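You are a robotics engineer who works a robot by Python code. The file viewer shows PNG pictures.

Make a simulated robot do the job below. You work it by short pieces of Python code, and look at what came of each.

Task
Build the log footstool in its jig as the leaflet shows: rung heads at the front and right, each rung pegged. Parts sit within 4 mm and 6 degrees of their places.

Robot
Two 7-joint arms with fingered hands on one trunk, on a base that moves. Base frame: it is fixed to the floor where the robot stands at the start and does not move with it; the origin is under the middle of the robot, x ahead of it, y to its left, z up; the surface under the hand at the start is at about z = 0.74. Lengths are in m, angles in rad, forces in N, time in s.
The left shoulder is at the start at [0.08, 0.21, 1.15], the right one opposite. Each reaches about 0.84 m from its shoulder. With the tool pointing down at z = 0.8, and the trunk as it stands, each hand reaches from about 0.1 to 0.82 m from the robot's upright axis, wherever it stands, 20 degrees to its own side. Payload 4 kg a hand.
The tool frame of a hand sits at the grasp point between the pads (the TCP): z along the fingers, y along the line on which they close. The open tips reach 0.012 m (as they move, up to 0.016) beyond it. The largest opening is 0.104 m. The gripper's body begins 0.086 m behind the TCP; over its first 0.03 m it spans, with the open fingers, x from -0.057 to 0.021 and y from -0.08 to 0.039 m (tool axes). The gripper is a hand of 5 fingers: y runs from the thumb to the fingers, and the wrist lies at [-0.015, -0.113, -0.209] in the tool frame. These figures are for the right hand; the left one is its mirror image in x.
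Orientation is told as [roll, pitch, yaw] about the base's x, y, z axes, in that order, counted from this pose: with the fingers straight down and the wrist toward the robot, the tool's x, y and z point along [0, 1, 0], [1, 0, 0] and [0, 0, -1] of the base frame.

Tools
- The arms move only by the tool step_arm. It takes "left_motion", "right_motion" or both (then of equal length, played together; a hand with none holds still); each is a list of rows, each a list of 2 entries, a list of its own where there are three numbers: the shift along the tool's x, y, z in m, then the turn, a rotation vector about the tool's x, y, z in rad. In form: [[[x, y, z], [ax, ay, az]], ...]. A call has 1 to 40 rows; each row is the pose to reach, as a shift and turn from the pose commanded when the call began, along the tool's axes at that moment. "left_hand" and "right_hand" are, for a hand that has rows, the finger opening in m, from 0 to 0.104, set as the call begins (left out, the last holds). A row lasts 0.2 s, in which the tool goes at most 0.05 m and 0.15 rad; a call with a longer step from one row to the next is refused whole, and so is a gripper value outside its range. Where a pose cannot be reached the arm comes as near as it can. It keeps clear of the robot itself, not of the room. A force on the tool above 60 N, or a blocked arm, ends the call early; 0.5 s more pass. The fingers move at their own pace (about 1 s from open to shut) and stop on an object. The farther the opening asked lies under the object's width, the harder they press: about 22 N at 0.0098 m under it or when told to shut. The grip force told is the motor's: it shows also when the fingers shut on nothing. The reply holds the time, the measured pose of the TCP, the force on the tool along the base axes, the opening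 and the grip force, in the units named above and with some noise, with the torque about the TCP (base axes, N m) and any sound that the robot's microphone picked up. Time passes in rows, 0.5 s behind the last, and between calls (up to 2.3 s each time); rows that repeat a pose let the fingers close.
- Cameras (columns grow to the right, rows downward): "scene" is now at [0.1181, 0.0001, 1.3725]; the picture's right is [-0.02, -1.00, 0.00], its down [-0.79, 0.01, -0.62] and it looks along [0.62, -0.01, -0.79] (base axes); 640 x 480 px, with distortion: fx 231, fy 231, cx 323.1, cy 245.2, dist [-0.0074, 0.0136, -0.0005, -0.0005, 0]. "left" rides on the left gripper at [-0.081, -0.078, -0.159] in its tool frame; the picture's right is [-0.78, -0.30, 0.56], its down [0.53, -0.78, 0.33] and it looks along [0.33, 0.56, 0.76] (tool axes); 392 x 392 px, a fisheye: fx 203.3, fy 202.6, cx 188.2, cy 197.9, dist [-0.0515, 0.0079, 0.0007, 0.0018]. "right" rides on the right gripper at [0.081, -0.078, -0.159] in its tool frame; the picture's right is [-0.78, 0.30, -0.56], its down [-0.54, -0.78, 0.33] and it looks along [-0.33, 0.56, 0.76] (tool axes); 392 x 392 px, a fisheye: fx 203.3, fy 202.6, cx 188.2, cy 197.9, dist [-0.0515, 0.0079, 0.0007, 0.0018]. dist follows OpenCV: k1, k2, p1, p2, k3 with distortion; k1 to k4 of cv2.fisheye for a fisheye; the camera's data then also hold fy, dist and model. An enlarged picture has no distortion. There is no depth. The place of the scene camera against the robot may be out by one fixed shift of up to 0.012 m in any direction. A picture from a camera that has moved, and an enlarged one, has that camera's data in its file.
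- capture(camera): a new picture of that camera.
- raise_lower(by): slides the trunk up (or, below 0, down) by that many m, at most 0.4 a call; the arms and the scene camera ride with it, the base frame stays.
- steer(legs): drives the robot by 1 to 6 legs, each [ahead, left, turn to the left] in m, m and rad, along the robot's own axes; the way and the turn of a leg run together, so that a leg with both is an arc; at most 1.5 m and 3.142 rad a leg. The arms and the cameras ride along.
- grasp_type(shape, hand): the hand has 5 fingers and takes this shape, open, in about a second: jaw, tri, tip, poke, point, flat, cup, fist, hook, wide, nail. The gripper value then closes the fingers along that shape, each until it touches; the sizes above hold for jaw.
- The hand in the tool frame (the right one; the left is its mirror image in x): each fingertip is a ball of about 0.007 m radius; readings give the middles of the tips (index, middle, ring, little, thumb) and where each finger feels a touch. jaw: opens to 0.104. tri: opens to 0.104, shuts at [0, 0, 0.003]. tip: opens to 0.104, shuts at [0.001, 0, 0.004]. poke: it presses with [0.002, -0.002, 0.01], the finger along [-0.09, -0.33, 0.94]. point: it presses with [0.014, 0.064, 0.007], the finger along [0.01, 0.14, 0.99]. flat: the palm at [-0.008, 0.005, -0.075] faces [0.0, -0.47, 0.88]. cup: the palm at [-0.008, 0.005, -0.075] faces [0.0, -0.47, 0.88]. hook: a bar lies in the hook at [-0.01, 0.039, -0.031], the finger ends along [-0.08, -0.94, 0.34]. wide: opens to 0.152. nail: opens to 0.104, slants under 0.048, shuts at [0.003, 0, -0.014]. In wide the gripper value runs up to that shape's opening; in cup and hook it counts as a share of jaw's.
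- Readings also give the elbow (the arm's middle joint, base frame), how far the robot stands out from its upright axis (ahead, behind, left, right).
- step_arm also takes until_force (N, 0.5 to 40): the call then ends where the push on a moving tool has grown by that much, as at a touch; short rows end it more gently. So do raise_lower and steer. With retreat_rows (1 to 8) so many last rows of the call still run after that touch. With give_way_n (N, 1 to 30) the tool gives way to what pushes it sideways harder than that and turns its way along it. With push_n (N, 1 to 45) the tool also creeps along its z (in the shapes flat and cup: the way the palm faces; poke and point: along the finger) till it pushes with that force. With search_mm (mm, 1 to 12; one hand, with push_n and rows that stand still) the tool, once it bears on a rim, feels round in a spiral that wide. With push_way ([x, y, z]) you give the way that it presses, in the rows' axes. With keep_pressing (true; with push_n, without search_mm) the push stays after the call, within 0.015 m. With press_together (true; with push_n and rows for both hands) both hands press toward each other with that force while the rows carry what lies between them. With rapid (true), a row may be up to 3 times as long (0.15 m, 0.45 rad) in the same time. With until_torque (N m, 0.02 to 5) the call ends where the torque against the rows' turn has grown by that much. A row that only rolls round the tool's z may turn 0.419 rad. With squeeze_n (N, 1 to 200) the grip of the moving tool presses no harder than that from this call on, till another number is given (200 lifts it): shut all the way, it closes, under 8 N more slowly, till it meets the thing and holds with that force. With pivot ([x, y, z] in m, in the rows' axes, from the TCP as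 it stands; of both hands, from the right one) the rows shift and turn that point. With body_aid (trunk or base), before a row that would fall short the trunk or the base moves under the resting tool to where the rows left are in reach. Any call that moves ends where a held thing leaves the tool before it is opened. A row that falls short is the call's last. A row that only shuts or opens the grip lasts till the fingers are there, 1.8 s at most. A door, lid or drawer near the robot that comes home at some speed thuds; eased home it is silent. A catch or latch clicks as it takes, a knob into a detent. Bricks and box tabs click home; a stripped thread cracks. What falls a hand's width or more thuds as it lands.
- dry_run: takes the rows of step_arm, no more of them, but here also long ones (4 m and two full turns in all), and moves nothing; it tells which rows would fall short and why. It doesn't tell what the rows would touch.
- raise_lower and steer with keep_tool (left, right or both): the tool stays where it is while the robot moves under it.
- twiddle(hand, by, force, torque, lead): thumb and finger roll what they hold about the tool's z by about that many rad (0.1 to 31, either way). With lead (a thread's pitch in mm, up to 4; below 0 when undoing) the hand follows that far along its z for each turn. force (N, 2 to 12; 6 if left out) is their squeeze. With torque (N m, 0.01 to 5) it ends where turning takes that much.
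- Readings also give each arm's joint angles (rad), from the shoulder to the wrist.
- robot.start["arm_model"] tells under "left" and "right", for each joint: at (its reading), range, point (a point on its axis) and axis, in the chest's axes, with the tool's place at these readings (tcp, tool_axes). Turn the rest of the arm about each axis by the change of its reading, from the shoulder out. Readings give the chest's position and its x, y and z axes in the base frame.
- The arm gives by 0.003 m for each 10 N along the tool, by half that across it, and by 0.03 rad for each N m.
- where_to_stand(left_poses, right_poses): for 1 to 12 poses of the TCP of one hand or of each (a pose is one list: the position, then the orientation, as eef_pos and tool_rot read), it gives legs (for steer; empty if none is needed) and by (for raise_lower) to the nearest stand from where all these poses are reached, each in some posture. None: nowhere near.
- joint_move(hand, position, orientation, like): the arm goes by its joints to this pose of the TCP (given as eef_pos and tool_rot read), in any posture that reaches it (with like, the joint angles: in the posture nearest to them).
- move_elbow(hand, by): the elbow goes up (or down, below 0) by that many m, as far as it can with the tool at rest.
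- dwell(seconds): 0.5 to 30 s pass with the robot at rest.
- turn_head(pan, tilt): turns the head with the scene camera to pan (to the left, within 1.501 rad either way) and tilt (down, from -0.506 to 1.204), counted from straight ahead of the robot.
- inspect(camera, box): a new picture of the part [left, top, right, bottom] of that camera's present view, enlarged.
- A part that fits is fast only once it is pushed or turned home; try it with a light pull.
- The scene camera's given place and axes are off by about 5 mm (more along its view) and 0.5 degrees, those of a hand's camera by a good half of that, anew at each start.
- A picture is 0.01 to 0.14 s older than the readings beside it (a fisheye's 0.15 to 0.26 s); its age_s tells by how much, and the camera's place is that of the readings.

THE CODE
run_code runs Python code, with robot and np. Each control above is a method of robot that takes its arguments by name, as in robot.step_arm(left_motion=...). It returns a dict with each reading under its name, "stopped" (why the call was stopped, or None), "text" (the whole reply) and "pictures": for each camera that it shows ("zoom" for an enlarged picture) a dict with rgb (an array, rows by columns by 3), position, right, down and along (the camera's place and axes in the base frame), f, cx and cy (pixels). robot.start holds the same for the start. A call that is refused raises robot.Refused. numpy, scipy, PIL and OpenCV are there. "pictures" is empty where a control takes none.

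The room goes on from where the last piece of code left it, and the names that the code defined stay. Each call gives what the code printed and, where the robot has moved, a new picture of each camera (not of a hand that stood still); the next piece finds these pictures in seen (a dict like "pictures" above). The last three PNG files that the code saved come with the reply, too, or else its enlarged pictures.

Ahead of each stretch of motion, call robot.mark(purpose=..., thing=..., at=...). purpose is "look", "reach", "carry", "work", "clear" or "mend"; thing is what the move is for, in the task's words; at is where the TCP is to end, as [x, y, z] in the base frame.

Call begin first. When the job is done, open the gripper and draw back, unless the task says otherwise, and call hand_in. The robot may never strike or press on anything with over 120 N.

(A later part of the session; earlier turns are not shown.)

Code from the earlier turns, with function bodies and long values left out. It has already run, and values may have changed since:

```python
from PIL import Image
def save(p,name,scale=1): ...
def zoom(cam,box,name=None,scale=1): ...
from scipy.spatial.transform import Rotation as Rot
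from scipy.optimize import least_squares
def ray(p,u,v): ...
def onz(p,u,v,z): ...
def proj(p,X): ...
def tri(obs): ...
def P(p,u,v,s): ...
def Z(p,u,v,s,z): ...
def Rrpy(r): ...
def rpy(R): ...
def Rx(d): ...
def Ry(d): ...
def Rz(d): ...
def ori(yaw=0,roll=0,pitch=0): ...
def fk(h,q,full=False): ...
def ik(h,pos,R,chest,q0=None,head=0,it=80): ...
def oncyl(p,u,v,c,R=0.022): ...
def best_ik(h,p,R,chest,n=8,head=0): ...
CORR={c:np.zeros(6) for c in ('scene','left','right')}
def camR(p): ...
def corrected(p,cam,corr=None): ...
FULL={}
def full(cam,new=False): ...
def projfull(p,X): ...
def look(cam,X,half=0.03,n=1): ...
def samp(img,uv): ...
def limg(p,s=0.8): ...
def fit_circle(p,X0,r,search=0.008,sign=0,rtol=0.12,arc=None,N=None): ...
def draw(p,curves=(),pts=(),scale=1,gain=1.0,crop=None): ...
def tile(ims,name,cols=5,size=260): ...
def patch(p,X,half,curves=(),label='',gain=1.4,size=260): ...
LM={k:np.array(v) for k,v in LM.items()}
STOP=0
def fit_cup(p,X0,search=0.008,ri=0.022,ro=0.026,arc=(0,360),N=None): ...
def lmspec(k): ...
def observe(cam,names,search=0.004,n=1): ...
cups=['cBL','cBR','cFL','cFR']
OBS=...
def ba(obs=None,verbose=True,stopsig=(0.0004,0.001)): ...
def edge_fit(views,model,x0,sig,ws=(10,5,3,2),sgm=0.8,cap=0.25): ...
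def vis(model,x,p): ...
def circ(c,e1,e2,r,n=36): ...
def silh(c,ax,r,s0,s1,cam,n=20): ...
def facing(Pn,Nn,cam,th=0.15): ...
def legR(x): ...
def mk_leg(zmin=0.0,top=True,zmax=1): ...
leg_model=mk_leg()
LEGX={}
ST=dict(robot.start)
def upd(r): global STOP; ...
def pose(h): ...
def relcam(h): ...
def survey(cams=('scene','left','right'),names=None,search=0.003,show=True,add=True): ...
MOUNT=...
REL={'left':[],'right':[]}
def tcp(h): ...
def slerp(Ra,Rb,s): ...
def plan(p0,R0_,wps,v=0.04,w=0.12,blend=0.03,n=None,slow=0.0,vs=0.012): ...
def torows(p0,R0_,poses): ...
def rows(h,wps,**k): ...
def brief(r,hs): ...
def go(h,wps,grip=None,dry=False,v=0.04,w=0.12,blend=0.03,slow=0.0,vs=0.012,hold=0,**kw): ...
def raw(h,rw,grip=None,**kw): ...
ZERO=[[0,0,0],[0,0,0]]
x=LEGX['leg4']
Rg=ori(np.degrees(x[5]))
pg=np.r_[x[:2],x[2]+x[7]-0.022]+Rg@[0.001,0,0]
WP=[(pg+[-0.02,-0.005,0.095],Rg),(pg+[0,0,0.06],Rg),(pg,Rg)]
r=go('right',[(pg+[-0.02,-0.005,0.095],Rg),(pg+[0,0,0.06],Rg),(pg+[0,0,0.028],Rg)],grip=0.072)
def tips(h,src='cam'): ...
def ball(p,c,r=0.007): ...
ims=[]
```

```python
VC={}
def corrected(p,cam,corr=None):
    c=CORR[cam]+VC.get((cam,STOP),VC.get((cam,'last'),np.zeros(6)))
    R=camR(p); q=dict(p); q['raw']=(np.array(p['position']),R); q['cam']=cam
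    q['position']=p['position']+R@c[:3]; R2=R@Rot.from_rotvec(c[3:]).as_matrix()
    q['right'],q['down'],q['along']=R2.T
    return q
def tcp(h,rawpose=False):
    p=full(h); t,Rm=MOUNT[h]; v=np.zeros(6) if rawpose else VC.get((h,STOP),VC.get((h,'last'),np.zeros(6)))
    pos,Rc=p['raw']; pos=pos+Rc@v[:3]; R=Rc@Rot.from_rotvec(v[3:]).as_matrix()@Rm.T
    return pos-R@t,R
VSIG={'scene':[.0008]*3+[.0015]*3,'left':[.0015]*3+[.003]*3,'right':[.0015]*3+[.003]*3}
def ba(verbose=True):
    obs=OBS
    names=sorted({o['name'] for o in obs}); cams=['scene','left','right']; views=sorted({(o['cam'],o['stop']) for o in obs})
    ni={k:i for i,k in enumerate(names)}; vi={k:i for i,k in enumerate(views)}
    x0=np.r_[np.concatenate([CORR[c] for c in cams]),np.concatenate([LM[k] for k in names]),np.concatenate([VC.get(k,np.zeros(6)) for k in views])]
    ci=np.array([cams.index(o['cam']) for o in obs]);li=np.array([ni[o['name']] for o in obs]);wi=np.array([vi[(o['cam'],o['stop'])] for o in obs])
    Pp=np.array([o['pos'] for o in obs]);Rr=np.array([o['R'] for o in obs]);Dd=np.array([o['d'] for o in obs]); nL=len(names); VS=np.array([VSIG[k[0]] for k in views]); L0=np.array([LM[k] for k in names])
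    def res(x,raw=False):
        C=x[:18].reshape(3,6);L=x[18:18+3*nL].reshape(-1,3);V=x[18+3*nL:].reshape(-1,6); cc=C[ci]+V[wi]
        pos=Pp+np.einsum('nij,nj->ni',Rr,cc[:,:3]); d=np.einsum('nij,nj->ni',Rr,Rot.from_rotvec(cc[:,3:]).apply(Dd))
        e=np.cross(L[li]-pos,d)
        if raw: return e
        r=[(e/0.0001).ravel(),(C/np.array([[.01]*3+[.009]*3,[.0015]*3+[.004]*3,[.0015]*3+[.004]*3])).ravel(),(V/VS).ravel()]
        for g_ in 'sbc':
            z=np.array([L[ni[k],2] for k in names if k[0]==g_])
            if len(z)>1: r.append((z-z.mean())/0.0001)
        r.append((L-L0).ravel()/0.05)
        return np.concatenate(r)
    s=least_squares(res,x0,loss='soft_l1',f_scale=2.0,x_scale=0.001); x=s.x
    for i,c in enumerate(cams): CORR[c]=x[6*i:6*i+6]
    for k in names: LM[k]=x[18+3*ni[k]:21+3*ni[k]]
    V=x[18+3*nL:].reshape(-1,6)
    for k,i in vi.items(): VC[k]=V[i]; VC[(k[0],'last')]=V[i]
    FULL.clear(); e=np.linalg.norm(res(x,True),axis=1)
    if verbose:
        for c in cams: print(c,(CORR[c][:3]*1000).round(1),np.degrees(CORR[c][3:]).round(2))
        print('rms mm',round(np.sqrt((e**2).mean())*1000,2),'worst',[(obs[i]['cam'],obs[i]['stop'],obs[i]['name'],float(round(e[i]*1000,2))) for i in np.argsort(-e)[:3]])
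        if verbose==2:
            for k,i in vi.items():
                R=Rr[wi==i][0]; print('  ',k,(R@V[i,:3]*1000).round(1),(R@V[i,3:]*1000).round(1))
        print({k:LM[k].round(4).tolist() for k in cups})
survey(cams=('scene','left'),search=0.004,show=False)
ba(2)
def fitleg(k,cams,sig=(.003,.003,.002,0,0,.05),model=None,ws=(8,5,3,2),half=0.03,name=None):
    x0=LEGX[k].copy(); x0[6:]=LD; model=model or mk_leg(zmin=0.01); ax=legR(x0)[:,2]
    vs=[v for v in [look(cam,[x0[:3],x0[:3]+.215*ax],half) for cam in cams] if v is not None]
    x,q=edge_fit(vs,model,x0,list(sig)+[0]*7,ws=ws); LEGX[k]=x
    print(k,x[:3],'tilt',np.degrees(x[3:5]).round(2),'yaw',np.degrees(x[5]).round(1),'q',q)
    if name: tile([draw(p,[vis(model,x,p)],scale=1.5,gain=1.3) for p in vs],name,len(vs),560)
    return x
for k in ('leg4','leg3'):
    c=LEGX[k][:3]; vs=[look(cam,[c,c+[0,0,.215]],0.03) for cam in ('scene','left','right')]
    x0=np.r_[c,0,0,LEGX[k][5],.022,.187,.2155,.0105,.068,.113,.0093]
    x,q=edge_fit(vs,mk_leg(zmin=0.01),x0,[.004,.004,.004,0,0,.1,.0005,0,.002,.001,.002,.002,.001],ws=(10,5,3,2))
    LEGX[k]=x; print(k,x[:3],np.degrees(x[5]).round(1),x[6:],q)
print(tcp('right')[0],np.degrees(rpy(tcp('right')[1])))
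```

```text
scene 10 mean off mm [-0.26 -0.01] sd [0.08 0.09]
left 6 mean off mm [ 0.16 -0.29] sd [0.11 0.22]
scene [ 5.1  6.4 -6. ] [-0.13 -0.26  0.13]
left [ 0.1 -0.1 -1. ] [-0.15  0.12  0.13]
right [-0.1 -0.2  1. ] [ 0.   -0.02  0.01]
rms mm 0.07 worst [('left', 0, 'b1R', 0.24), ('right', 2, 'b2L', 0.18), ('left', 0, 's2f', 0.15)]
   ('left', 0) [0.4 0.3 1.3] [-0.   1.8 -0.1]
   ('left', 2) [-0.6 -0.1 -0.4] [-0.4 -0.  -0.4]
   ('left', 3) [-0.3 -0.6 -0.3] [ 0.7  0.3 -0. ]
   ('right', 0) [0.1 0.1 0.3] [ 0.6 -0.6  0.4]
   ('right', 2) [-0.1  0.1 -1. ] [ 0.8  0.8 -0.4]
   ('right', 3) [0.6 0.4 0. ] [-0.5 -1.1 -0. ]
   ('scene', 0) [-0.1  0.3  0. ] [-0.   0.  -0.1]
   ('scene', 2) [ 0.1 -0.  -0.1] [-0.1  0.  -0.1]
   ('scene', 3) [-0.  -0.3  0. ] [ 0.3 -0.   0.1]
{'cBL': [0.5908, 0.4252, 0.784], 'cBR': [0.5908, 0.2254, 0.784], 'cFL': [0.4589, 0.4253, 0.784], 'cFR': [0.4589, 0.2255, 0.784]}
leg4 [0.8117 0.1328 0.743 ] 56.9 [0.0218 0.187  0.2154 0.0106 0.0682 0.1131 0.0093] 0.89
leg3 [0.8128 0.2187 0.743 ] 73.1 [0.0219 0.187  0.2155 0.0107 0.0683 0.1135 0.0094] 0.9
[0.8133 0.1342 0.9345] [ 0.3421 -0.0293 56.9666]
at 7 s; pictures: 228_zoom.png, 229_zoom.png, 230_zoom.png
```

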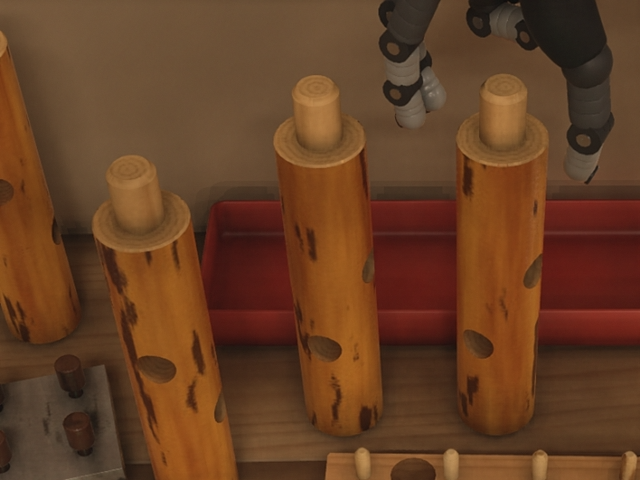

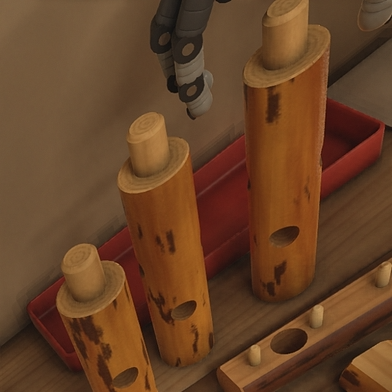

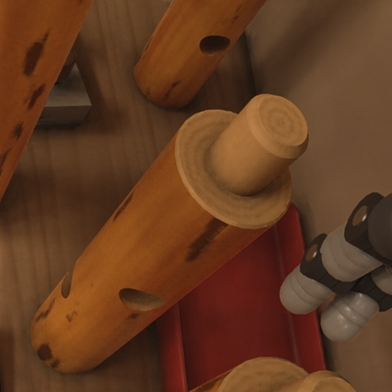

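```python
LD=np.array([.0219,.187,.2155,.0106,.0682,.1132,.0093])
x=LEGX['leg4'];Rg=ori(np.degrees(x[5]));pg=np.r_[x[:2],0.908]
r=go('right',[(pg,Rg)])
r=raw('right',[ZERO],grip=0.0)
print(r['right_fingertips'])
def locate(cam,search=0.003,names=None,maxn=8):
    """refine this view's pose on the landmarks"""
    p=full(cam); W,H=(640,480) if cam=='scene' else (392,392); cand=[]
    for k in (names or LM):
        if k in HID: continue
        u,v=projfull(p,LM[k])[0]; d=LM[k]-p['position']
        if 8<u<W-8 and 8<v<H-8 and d@p['along']/np.linalg.norm(d)>0.5: cand.append((np.linalg.norm(d),k))
    oo=survey(cams=(cam,),names=[k for _,k in sorted(cand)][:maxn+4],search=search,show=False) if cand else []
    if len(oo)>=2:
        Rr=p['raw'][1];Dd=np.array([o['d'] for o in oo]);L=np.array([LM[o['name']] for o in oo]);sg=np.array(VSIG[cam])*0.7
        def res(v):
            c=CORR[cam]+v; d=Rot.from_rotvec(c[3:]).apply(Dd)@Rr.T
            return np.r_[(np.cross(L-p['raw'][0]-Rr@c[:3],d)/0.0001).ravel(),v/sg]
        s=least_squares(res,np.zeros(6),loss='soft_l1',f_scale=2,x_scale=0.001); VC[(cam,STOP)]=s.x; VC[(cam,'last')]=s.x
        print('  located',cam,[o['name'] for o in oo],(Rr@s.x[:3]*1000).round(1),(Rr@s.x[3:]*1000).round(1),'rms',round(float(np.sqrt((res(s.x)[:-6]**2).mean())*0.17),2))
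        FULL.pop(cam,None)
HID=set()
locate('right')
x=fitleg('leg4',('scene','left','right'),sig=(.002,.002,.001,.02,.02,.05),name='a1.png')
```

```text
t 8.0 stopped: None
right tcp [0.8127 0.1316 0.9083] [-0.  -0.2 56.9] read [0.8134, 0.1333, 0.908] F [0.3, -0.9, -0.9] M [-0.02, 0.02, 0.0] w 0.0719 gf 0.0 
   q [-0.281, 1.269, 0.576, 0.583, -0.007, -1.414, -1.014] el [0.4679, 0.0495, 1.0447] chest [0.125, 0.1685, 1.1498]
  > right joints allow a turn about the tool's z of: [1.92, -0.349]
t 10.1 stopped: None
right tcp [0.8127 0.1317 0.9087] [-0.1 -0.2 56.9] read [0.8135, 0.1333, 0.9083] F [0.1, -0.8, -0.8] M [0.02, -0.02, 0.01] w 0.035 gf 15.6 
   q [-0.281, 1.271, 0.576, 0.583, -0.007, -1.414, -1.014] el [0.4679, 0.0495, 1.0447] chest [0.125, 0.1685, 1.1497]
  > right_touch: [[0.0068, 0.0197, 0.0044], [-0.0075, 0.0201, 0.0044], -, -, [0.0003, -0.0214, 0.0023]]
  > right joints allow a turn about the tool's z of: [1.92, -0.349]
[[0.0095, 0.0237, 0.0043], [-0.0093, 0.0235, 0.0039], [-0.0246, -0.0085, -0.0593], [-0.0355, -0.0069, -0.0658], [0.0002, -0.0268, 0.0031]]
right 8 mean off mm [ 1.54 -0.56] sd [0.19 0.61]
  located right ['b2R', 'b2L', 's2b', 's1b', 's3b', 'b1R', 'b1L', 'cBL'] [0.  0.3 0.9] [0.4 1.4 0.5] rms 0.11
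leg4 [0.8117 0.1327 0.7429] tilt [ 0.55 -0.18] yaw 56.8 q 0.83
at 10 s; pictures: scene, right, a1.png
```

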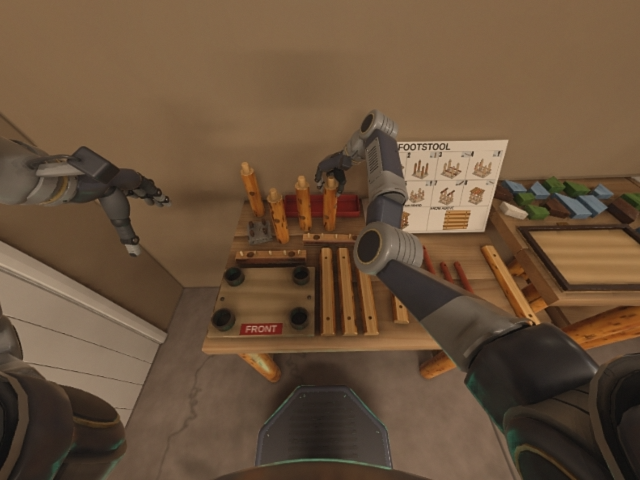

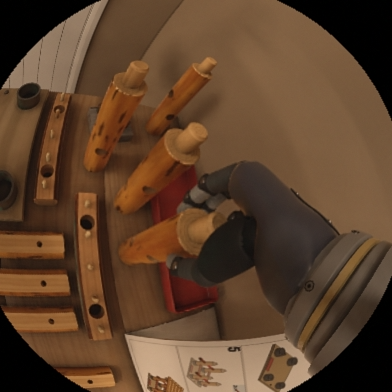

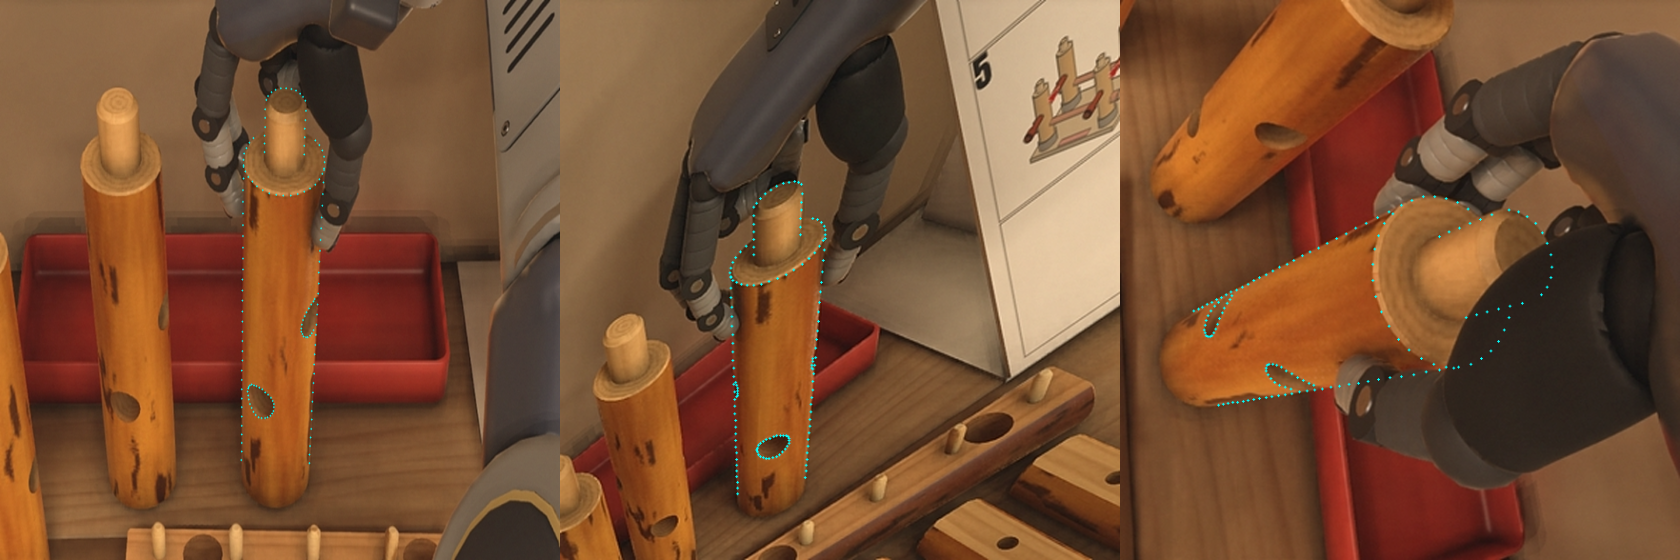

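```python
HELD={}
def hold(h,po,Ro):
    p,R=tcp(h); HELD[h]=(R.T@(po-p),R.T@Ro)
def objpose(h):
    p,R=tcp(h); return p+R@HELD[h][0],R@HELD[h][1]
def toolfor(h,po,Ro):
    R=Ro@HELD[h][1].T; return np.array(po)-R@HELD[h][0],R
def setleg(k,po,Ro):
    ez=Ro[:,2]; rv=np.cross([0,0,1],ez); s=np.linalg.norm(rv); rv=rv/(s+1e-12)*np.arcsin(min(s,1))
    Y=Rot.from_rotvec(rv).as_matrix().T@Ro
    LEGX[k]=np.r_[po,rv[:2],np.arctan2(Y[1,0],Y[0,0]),LD]
def blank(): 
    Image.new('RGB',(8,8)).save('a1.png')
x=LEGX['leg4']; hold('right',x[:3],legR(x))
p0,Rn=tcp('right'); pt,Rt=toolfor('right',LM['cFR']+[0,0,0.010],np.eye(3))
WP=[(p0+[0,0,0.07],Rn),(pt+[0.02,-0.005,0.02],Rt),(pt,Rt)]
go('right',WP,dry=True)
robot.mark(purpose='carry',thing='leg',at=(pt-[0,0,0.04]).tolist())
r=go('right',WP,blend=0.025)
setleg('leg4',*objpose('right'))
locate('right');locate('scene');locate('left')
setleg('leg4',*objpose('right')); print(LEGX['leg4'][:6])
x=fitleg('leg4',('scene','left','right'),sig=(.002,.002,.001,.02,.02,.05),name='a1.png')
print(x[:3]-LM['cFR'])
```

```text
14 rows; every row is in reach
right fingertips at the last pose, as now bent (base frame): [[0.484, 0.237, 0.953], [0.484, 0.219, 0.954], [0.452, 0.203, 1.018], [0.452, 0.192, 1.024], [0.433, 0.228, 0.955]]
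t 13.3 stopped: None
right tcp [0.4588 0.2276 0.9579] [-0.   0.1  0.1] read [0.4589, 0.227, 0.9564] F [0.2, -1.0, -1.2] M [-0.02, -0.02, 0.02] w 0.0317 gf 22.1 
   q [-1.55, 0.724, 0.593, 2.0, -0.993, -1.915, 0.297] el [0.1933, 0.1431, 0.912] chest [0.1226, 0.1698, 1.1497]
  > right_touch: [[0.0072, 0.0194, 0.0041], [-0.0068, 0.0195, 0.0037], -, -, [-0.0007, -0.0217, 0.003]]
  > right joints allow a turn about the tool's z of: [1.92, -1.571]
right 8 mean off mm [-3.84  1.77] sd [0.95 1.05]
  located right ['cFL', 's1f', 'cBR', 'cBL', 's2f', 'b1R', 's3f', 'b2L'] [ 2.5 -0.9  3.6] [ 1.8 -0.3 -0.9] rms 0.06
scene 7 mean off mm [0.04 0.1 ] sd [0.05 0.05]
  located scene ['s1f', 's2f', 's3f', 's4f', 's1b', 's2b', 's3b'] [-0.  -0.4 -0. ] [ 0.2 -0.1  0. ] rms 0.06
left 6 mean off mm [0.28 0.01] sd [0.1  0.04]
  located left ['b1L', 'b1R', 's1b', 'b2L', 's2b', 's3b'] [-0.9 -0.3 -0.4] [ 0.2 -0.2 -0.2] rms 0.07
[ 0.4613  0.2267  0.7943  0.0009 -0.0066 -0.0016]
leg4 [0.4605 0.2259 0.7947] tilt [-0.49 -0.19] yaw -0.0 q 0.53
[0.0017 0.0004 0.0106]
at 13 s; pictures: scene, right, a1.png
```

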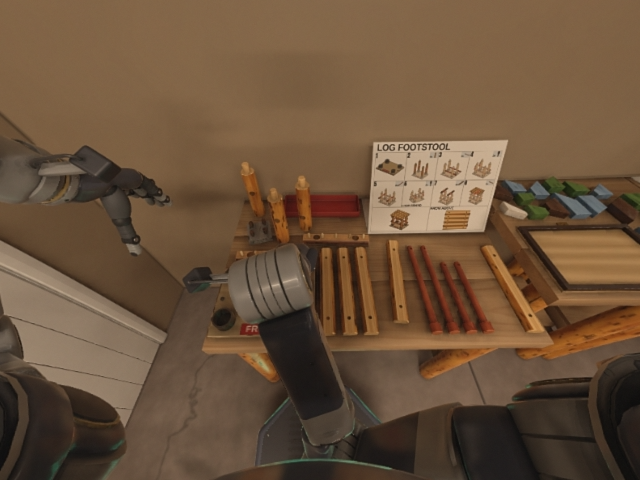

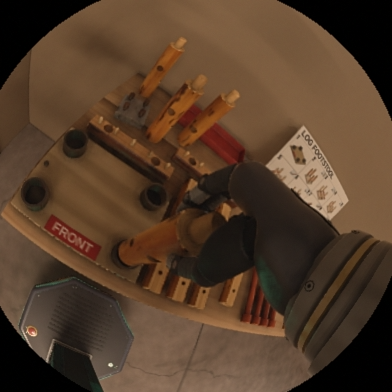

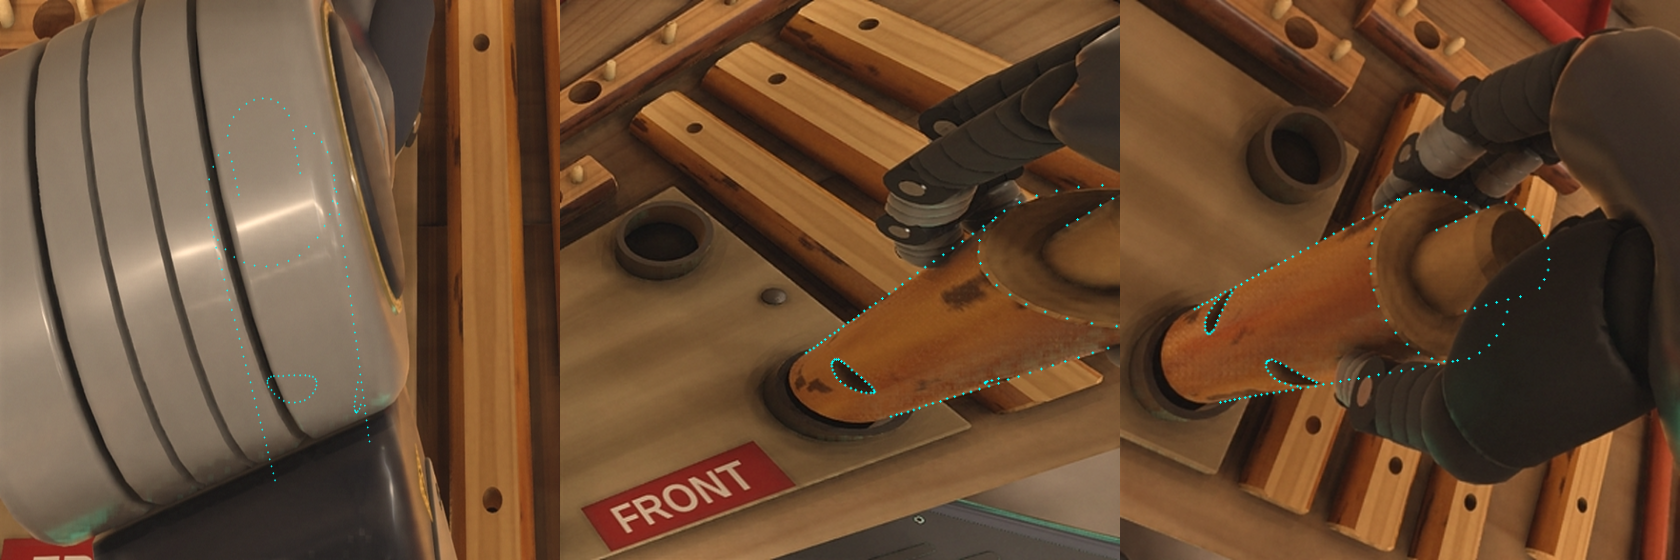

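```python
x=fitleg('leg4',('left','right'),sig=(.002,.002,.001,.02,.02,.05),ws=(4,3,2))
print(x[:3]-LM['cFR'])
ims=[]
for cam in ('left','right'):
    p=look(cam,LM['cFR']+[0,0,0.01],0.04,n=2); c,rr,q,cv_=fit_cup(p,LM['cFR'],0.0015); print(cam,c-LM['cFR'],q)
    ims.append(draw(p,[vis(leg_model,x,p),circ(LM['cFR'],*np.eye(3)[:2],0.0222)[0],circ(LM['cFR'],*np.eye(3)[:2],0.0262)[0]],scale=2,gain=1.8))
p=look('right',LM['cBR'],0.04,n=2)
ims.append(draw(p,[circ(LM['cBR']-[0,0,0.03],*np.eye(3)[:2],0.0262)[0],circ(LM['cBR']-[0,0,0.03],*np.eye(3)[:2],0.0222)[0]],scale=2,gain=1.8))
tile(ims,'a1.png',3,600)
```

```text
leg4 [0.4606 0.2259 0.7948] tilt [-0.49 -0.21] yaw 0.0 q 0.73
[0.0017 0.0004 0.0108]
left [-0.      0.0001  0.    ] 0.6875
right [-0.0002 -0.      0.    ] 0.625
at 13 s; pictures: a1.png
```

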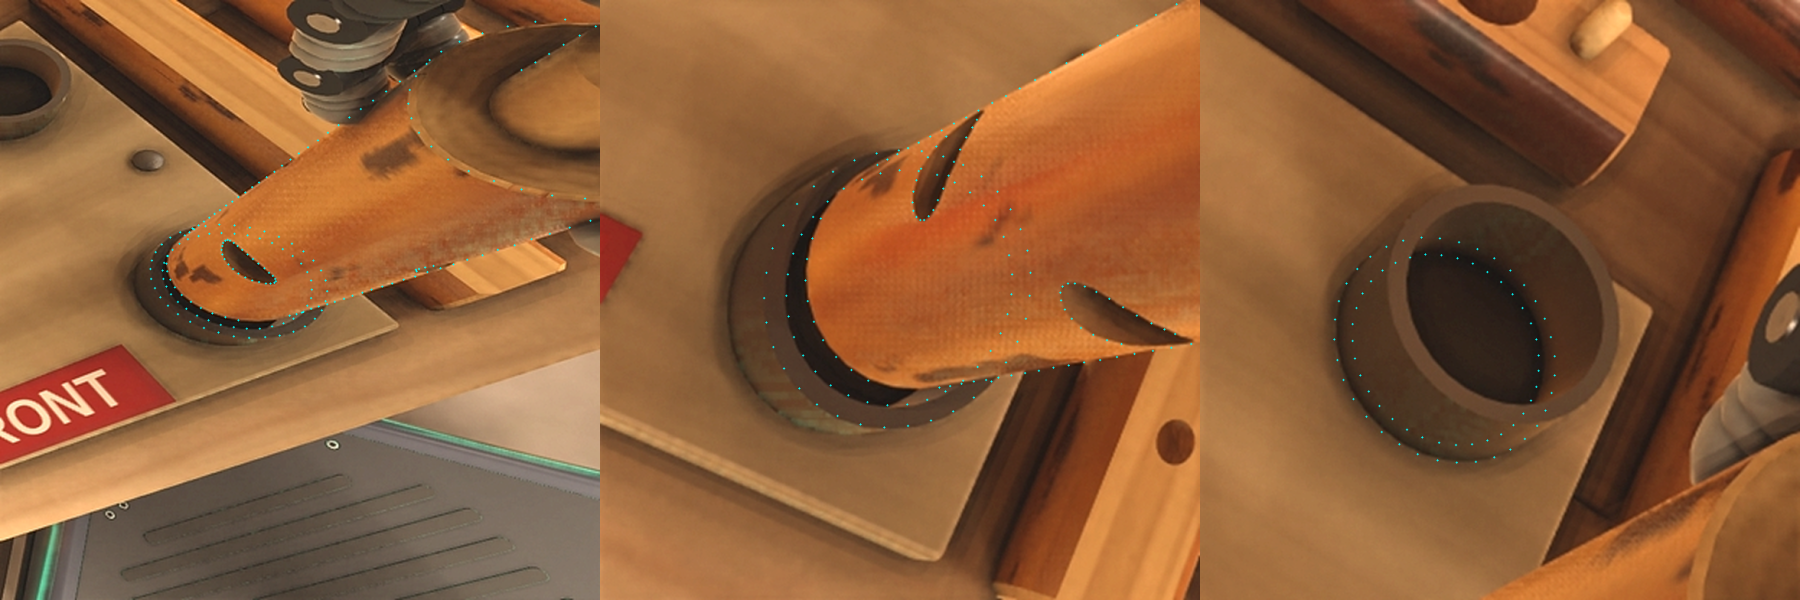

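```python
hold('right',x[:3],legR(x))
c=LM['cFR']
robot.mark(purpose='carry',thing='leg',at=toolfor('right',c+[0,0,-0.029],np.eye(3))[0].tolist())
p0,Rn=tcp('right')
ps=[toolfor('right',c+[0,0,dz],np.eye(3)) for dz in (0.008,0.005,0.002,-0.002,-0.006,-0.011,-0.016,-0.021,-0.025,-0.028,-0.031,-0.033)]
r=raw('right',torows(p0,Rn,ps),until_force=8)
setleg('leg4',*objpose('right'))
locate('right');locate('left')
x=fitleg('leg4',('left','right'),sig=(.002,.002,.002,.02,.02,.05),model=mk_leg(zmin=0.035),name='a1.png')
print(x[:3]-c)
```

```text
t 16.0 stopped: stopped in row 11 (right hand): the force on the tool changed by as much as was asked; the commanded pose now lies on the row's line, as far along as the tool got
right tcp [0.4597 0.2239 0.9291] [ 0.2  0.1 -0.3] read [0.4595, 0.2263, 0.9225] F [-0.6, 0.0, -0.3] M [0.04, -0.03, -0.01] w 0.0317 gf 22.4 
   q [-1.58, 0.609, 0.639, 2.005, -0.913, -1.862, 0.391] el [0.187, 0.118, 0.8941] chest [0.1224, 0.1697, 1.1497]
  > right_touch: [[0.0078, 0.019, 0.0044], [-0.0069, 0.0204, 0.0039], -, -, [0.0004, -0.022, 0.0034]]
  > right joints allow a turn about the tool's z of: [2.094, -1.047]
  > stopped in row 11 (right hand): the force on the tool changed by as much as was asked; the commanded pose now lies on the row's line, as far along as the tool got
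right 1 mean off mm [ 2.39 -5.03] sd [0. 0.]
left 6 mean off mm [-0.34 -0.25] sd [0.13 0.06]
  located left ['b1L', 'b1R', 's1b', 'b2L', 's2b', 's3b'] [-0.3  0.  -0.5] [ 0.1 -0.1 -0.7] rms 0.11
leg4 [0.4591 0.2248 0.7658] tilt [-0.17 -0.48] yaw -0.9 q 0.61
[ 0.0003 -0.0007 -0.0183]
at 16 s; pictures: scene, right, a1.png
```

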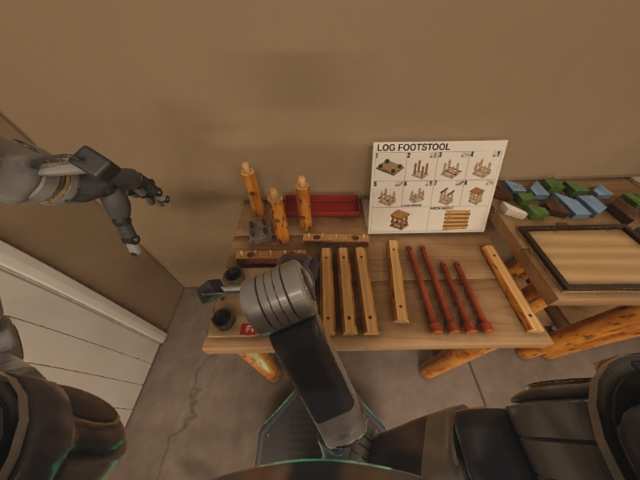

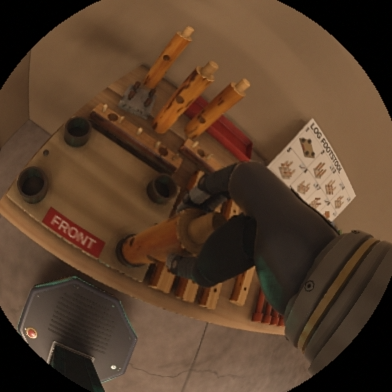

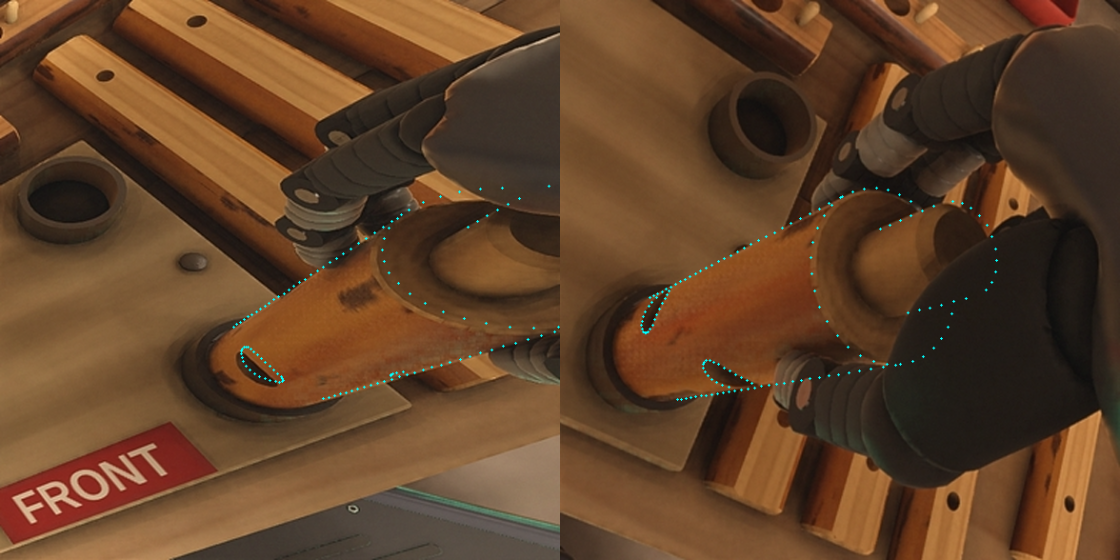

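```python
def settle(t=0.5):
    r=upd(robot.dwell(seconds=t)); print('t',r['time_s'],'L',r['left_eef_pos'],r['left_wrist_force'],'R',r['right_eef_pos'],r['right_wrist_force']); return r
OBS[:]=[o for o in OBS if o['stop']<=3]
settle()
VC[('right','last')]=np.zeros(6)
locate('right',search=0.005);locate('left')
setleg('leg4',*objpose('right'));LEGX['leg4'][:3]=c+[0,0,-0.028]
x=fitleg('leg4',('left','right'),sig=(.002,.002,.002,.02,.02,.05),model=mk_leg(zmin=0.035),name='a1.png')
print(x[:3]-c, tcp('right')[0])
```

```text
t 16.5 L [0.5258, 0.4699, 1.0697] [-0.1, 0.1, -0.8] R [0.4595, 0.2263, 0.9225] [0.3, 1.1, 0.8]
right 1 mean off mm [-0.39 -1.77] sd [0. 0.]
left 6 mean off mm [0.1  0.27] sd [0.12 0.05]
  located left ['b1L', 'b1R', 's1b', 'b2L', 's2b', 's3b'] [-0.7 -0.  -0.4] [-0.1 -0.4 -0.7] rms 0.09
leg4 [0.4579 0.2246 0.7565] tilt [ 0.06 -0.13] yaw -0.1 q 0.75
[-0.001  -0.0009 -0.0275] [0.4573 0.2246 0.9256]
at 17 s; pictures: scene, a1.png
```

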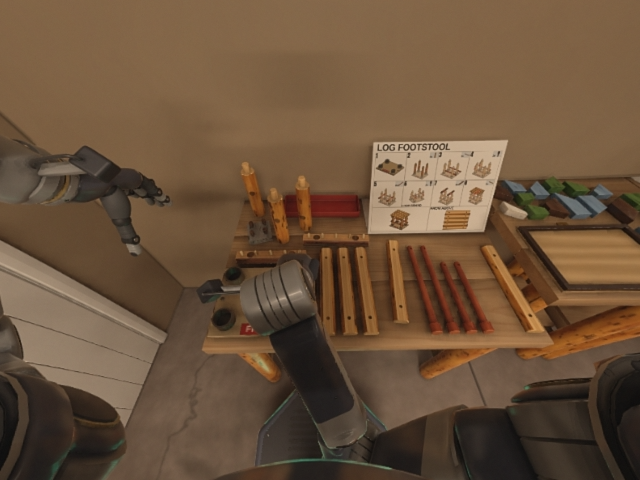

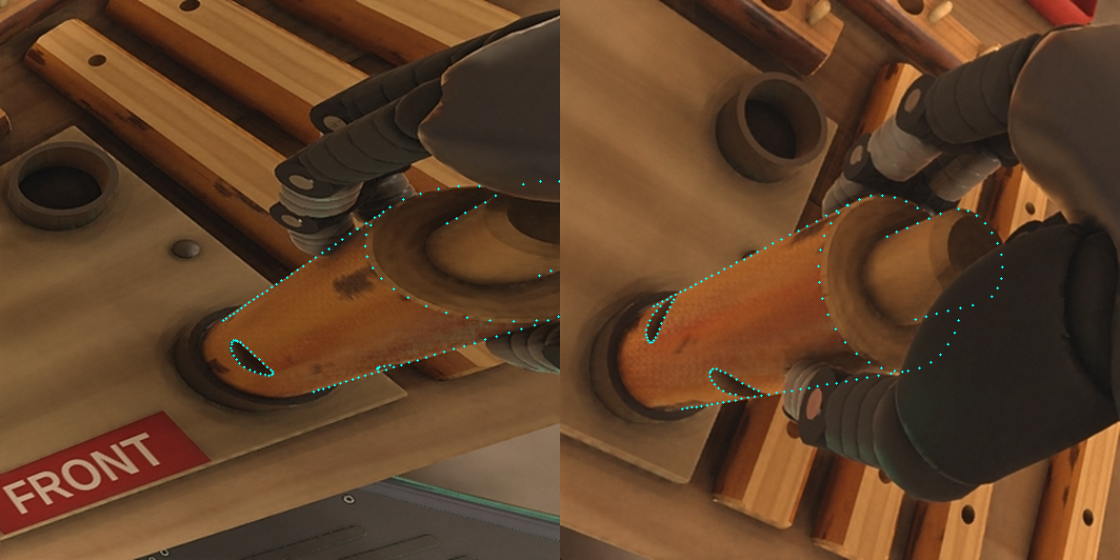

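```python
LOG=[]
def locate(cam,search=0.007,names=None,maxn=7,show=False,quiet=False):
    VC[(cam,STOP)]=np.zeros(6); FULL.pop(cam,None)
    p=full(cam); W,H=(640,480) if cam=='scene' else (392,392); cand=[]
    for k in (names or LM):
        if k in HID: continue
        u,v=projfull(p,LM[k])[0]; d=LM[k]-p['position']
        if 8<u<W-8 and 8<v<H-8 and d@p['along']/np.linalg.norm(d)>0.5: cand.append((np.linalg.norm(d),k))
    oo=[];ii=[]
    for _,k in sorted(cand):
        o,i=observe(cam,[k],search if len(oo)<3 else 0.0025)
        if not o: continue
        a_=o[0]; ii+=i
        if a_['q']>(0.62 if k[0]=='c' else 0.88) and abs(a_['r']/lmspec(k)[0]-1)<(0.03 if k[0]=='c' else 0.06): oo.append(a_)
        else: continue
        if len(oo)>=3 or len(oo)==len(cand):
            Rr=p['raw'][1];Dd=np.array([o['d'] for o in oo]);L=np.array([LM[o['name']] for o in oo]);sg=np.array(VSIG[cam])*1.3
            def res(v):
                c=CORR[cam]+v; d=Rot.from_rotvec(c[3:]).apply(Dd)@Rr.T
                return np.r_[(np.cross(L-p['raw'][0]-Rr@c[:3],d)/0.0001).ravel(),v/sg]
            s=least_squares(res,np.zeros(6),loss='cauchy' if len(oo)>4 else 'linear',f_scale=3,x_scale=0.001,) if len(oo)<=4 else least_squares(res,s.x,loss='cauchy',f_scale=3,x_scale=0.001)
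            VC[(cam,STOP)]=s.x; FULL.pop(cam,None)
        if len(oo)>=maxn: break
    if show and ii: tile(ii,'a2.png',8,160)
    if len(oo)>=3:
        e=np.linalg.norm(res(s.x)[:-6].reshape(-1,3),axis=1)*0.1
        OBS.extend([o for o,e_ in zip(oo,e) if e_<0.35 and o['q']>0.8])
        if not quiet: print('  located',cam,[o['name'] for o in oo],(Rr@s.x[:3]*1000).round(1),(Rr@s.x[3:]*1000).round(1),'err',e.round(2))
        if cam!='scene':
            LOG.append((cam,STOP,tcp(cam),tcp(cam,True),pose(cam),ST[cam+'_joint angles']))
            if not quiet: print('    tcp',tcp(cam)[0],'minus given',((tcp(cam)[0]-tcp(cam,True)[0])*1000).round(1),'minus read',((tcp(cam)[0]-pose(cam)[0])*1000).round(1),'rot-read',(Rot.from_matrix(tcp(cam)[1]@pose(cam)[1].T).as_rotvec()*1000).round(1))
    else: print('  NOT located',cam,[o['name'] for o in oo])
    return oo
for k in list(VC):
    if k[1]=='last': VC[k]=np.zeros(6)
locate('right',show=True);locate('left')
x=fitleg('leg4',('left','right'),sig=(.002,.002,.002,.02,.02,.05),model=mk_leg(zmin=0.035),name='a1.png')
print(x[:3]-c)
```

```text
located right ['cFL', 'cBR', 'cBL', 'b1R', 's3f', 'b1L', 'b2L'] [ 1.1 -0.1 -0.8] [1.7 1.4 0.2] err [0.05 0.06 0.11 0.04 0.05 0.06 0.11]
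    tcp [0.4582 0.2247 0.9245] minus given [ 0.9  0.1 -1. ] minus read [-1.3 -1.6  2. ] rot-read [0.6 0.7 0.9]
  located left ['cFL', 'cBL', 'cFR', 'cBR', 'b1L', 'b1R', 's1b'] [-1.   0.4 -0.9] [-0.9 -1.3 -0.8] err [0.06 0.06 0.11 0.11 0.05 0.02 0.01]
    tcp [0.5246 0.469  1.0687] minus given [-0.7  0.1 -0.9] minus read [-1.2 -0.9 -1. ] rot-read [-1.6 -1.5  0.1]
leg4 [0.4582 0.2254 0.7578] tilt [ 0.08 -0.25] yaw -0.4 q 0.79
[-0.0006 -0.     -0.0262]
at 17 s; pictures: a2.png, a1.png
```

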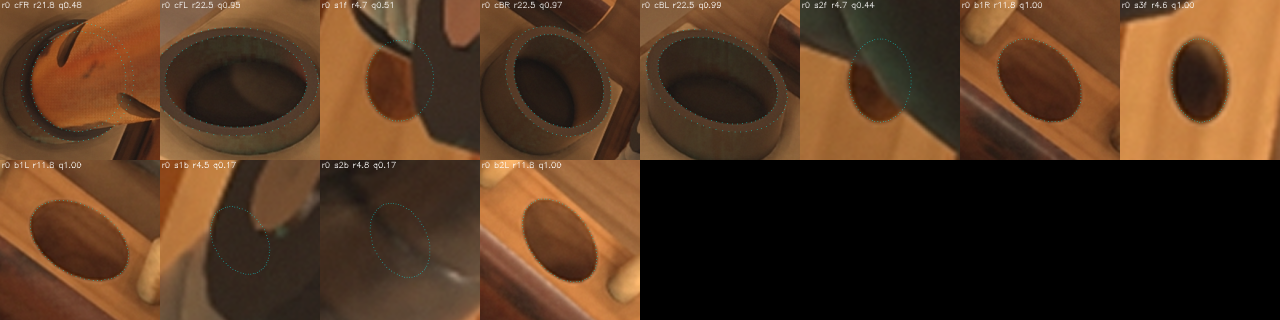

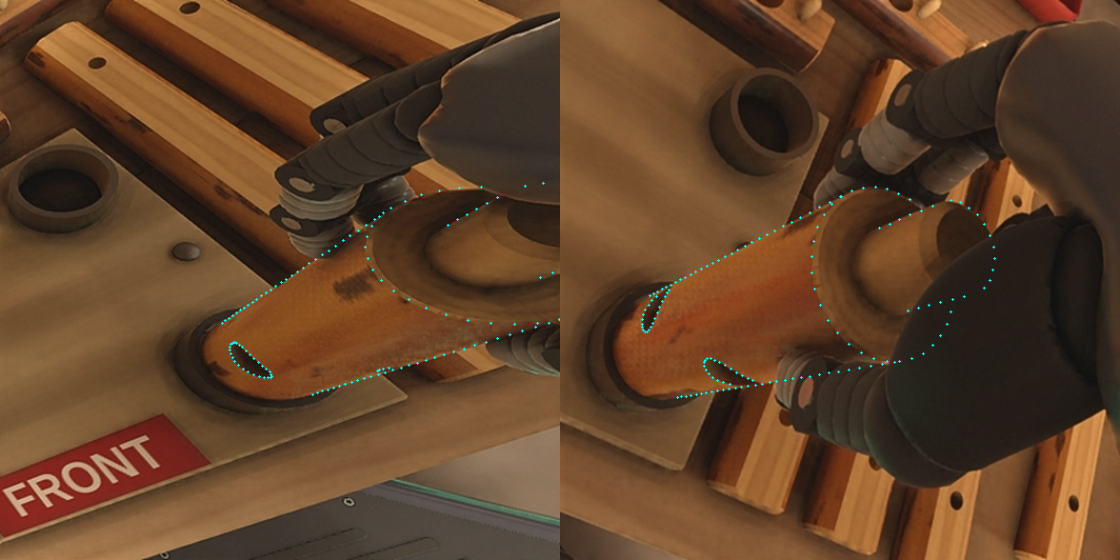

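```python
HID.add('cFR')
def go(h,wps,grip=None,dry=False,v=0.04,w=0.12,blend=0.03,slow=0.0,vs=0.012,hold=0,pre=0,**kw):
    rw=[ZERO]*pre+rows(h,wps,v=v,w=w,blend=blend,slow=slow,vs=vs); rw+= [rw[-1]]*hold
    if dry: print(len(rw),'rows;',robot.dry_run(**{h+'_motion':rw})['text'].split('\n'+h+' fingertips')[0]); return
    return raw(h,rw,grip,**kw)
p0,Rn=tcp('right')
x=LEGX['leg3'];Rg=ori(66);pg=np.r_[x[:2],0.908]+Rg@[0,0.0013,0]
WP=[(p0+[0,0,0.085],Rn),(pg+[-0.02,0,0.095],Rg),(pg+[0,0,0.06],Rg),(pg,Rg)]
go('right',WP,dry=True,pre=2,blend=0.025)
robot.mark(purpose='clear',thing='leg',at=(p0+[0,0,0.085]).tolist())
r=raw('right',[ZERO],grip=0.07)
robot.mark(purpose='reach',thing='leg',at=pg.tolist())
r=go('right',WP,blend=0.025,hold=1)
locate('right');locate('left');locate('scene')
x=fitleg('leg4',('left','scene'),sig=(.002,.002,.002,.02,.02,.05),model=mk_leg(zmin=0.035),name='a2.png'); print(x[:3]-LM['cFR'])
x=fitleg('leg3',('left','right','scene'),name='a1.png')
p,R=tcp('right'); print('leg axis in tool',R.T@(np.r_[x[:2],p[2]]-p))
```

```text
19 rows; every row is in reach
t 18.2 stopped: None
right tcp [0.4572 0.2245 0.9251] [ 0.1  0.2 -0.2] read [0.4595, 0.2263, 0.922] F [-0.8, 0.3, -0.6] M [0.02, 0.0, 0.02] w 0.0723 gf 0.1 
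   q [-1.58, 0.609, 0.639, 2.005, -0.911, -1.862, 0.393] el [0.187, 0.118, 0.8941] chest [0.1224, 0.1698, 1.1498]
  > right joints allow a turn about the tool's z of: [2.094, -1.047]
t 22.3 stopped: None
right tcp [0.8146 0.2199 0.907 ] [-0.1 -0.  66.2] read [0.8151, 0.2203, 0.9061] F [-0.4, 0.5, 0.6] M [0.01, 0.0, 0.03] w 0.0725 gf 0.1 
   q [-0.278, 1.497, 0.866, 0.056, -0.318, -1.162, -1.047] el [0.4849, 0.0554, 1.1139] chest [0.1252, 0.1706, 1.1504]
  > right joints allow a turn about the tool's z of: [1.745, 0.0]
  located right ['b2L', 'b1R', 's1b', 's2b', 'b2R', 'b1L', 'cBL'] [0.1 1.  0.1] [-1.4  1.3 -0.1] err [0.15 0.07 0.12 0.02 0.08 0.1  0.17]
    tcp [0.8145 0.2206 0.9069] minus given [-0.1  0.7 -0.1] minus read [-0.6  0.3  0.8] rot-read [ 0.5  1.  -2. ]
  located left ['cFL', 'cBL', 'cBR', 'b1L', 'b1R', 's1b', 'b2L'] [-0.3  0.2 -0.5] [-0.9  0.1 -0.4] err [0.01 0.04 0.03 0.04 0.06 0.05 0.09]
    tcp [0.5249 0.4689 1.069 ] minus given [-0.3  0.  -0.6] minus read [-0.9 -0.9 -0.7] rot-read [-1.6 -0.1  0.5]
  located scene ['s1f', 's2f', 's3f', 'cFL', 'cBR', 's4f', 'cBL'] [0.2 0.  0.1] [-0.2  0.2  0.1] err [0.12 0.05 0.06 0.04 0.04 0.08 0.03]
leg4 [0.4582 0.2254 0.7576] tilt [0.01 0.07] yaw -0.1 q 0.85
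[-0.0006 -0.0001 -0.0264]
leg3 [0.813  0.2188 0.7429] tilt [0. 0.] yaw 73.1 q 0.89
leg axis in tool [ 0.0007 -0.0023  0.    ]
at 22 s; pictures: scene, right, a2.png, a1.png
```

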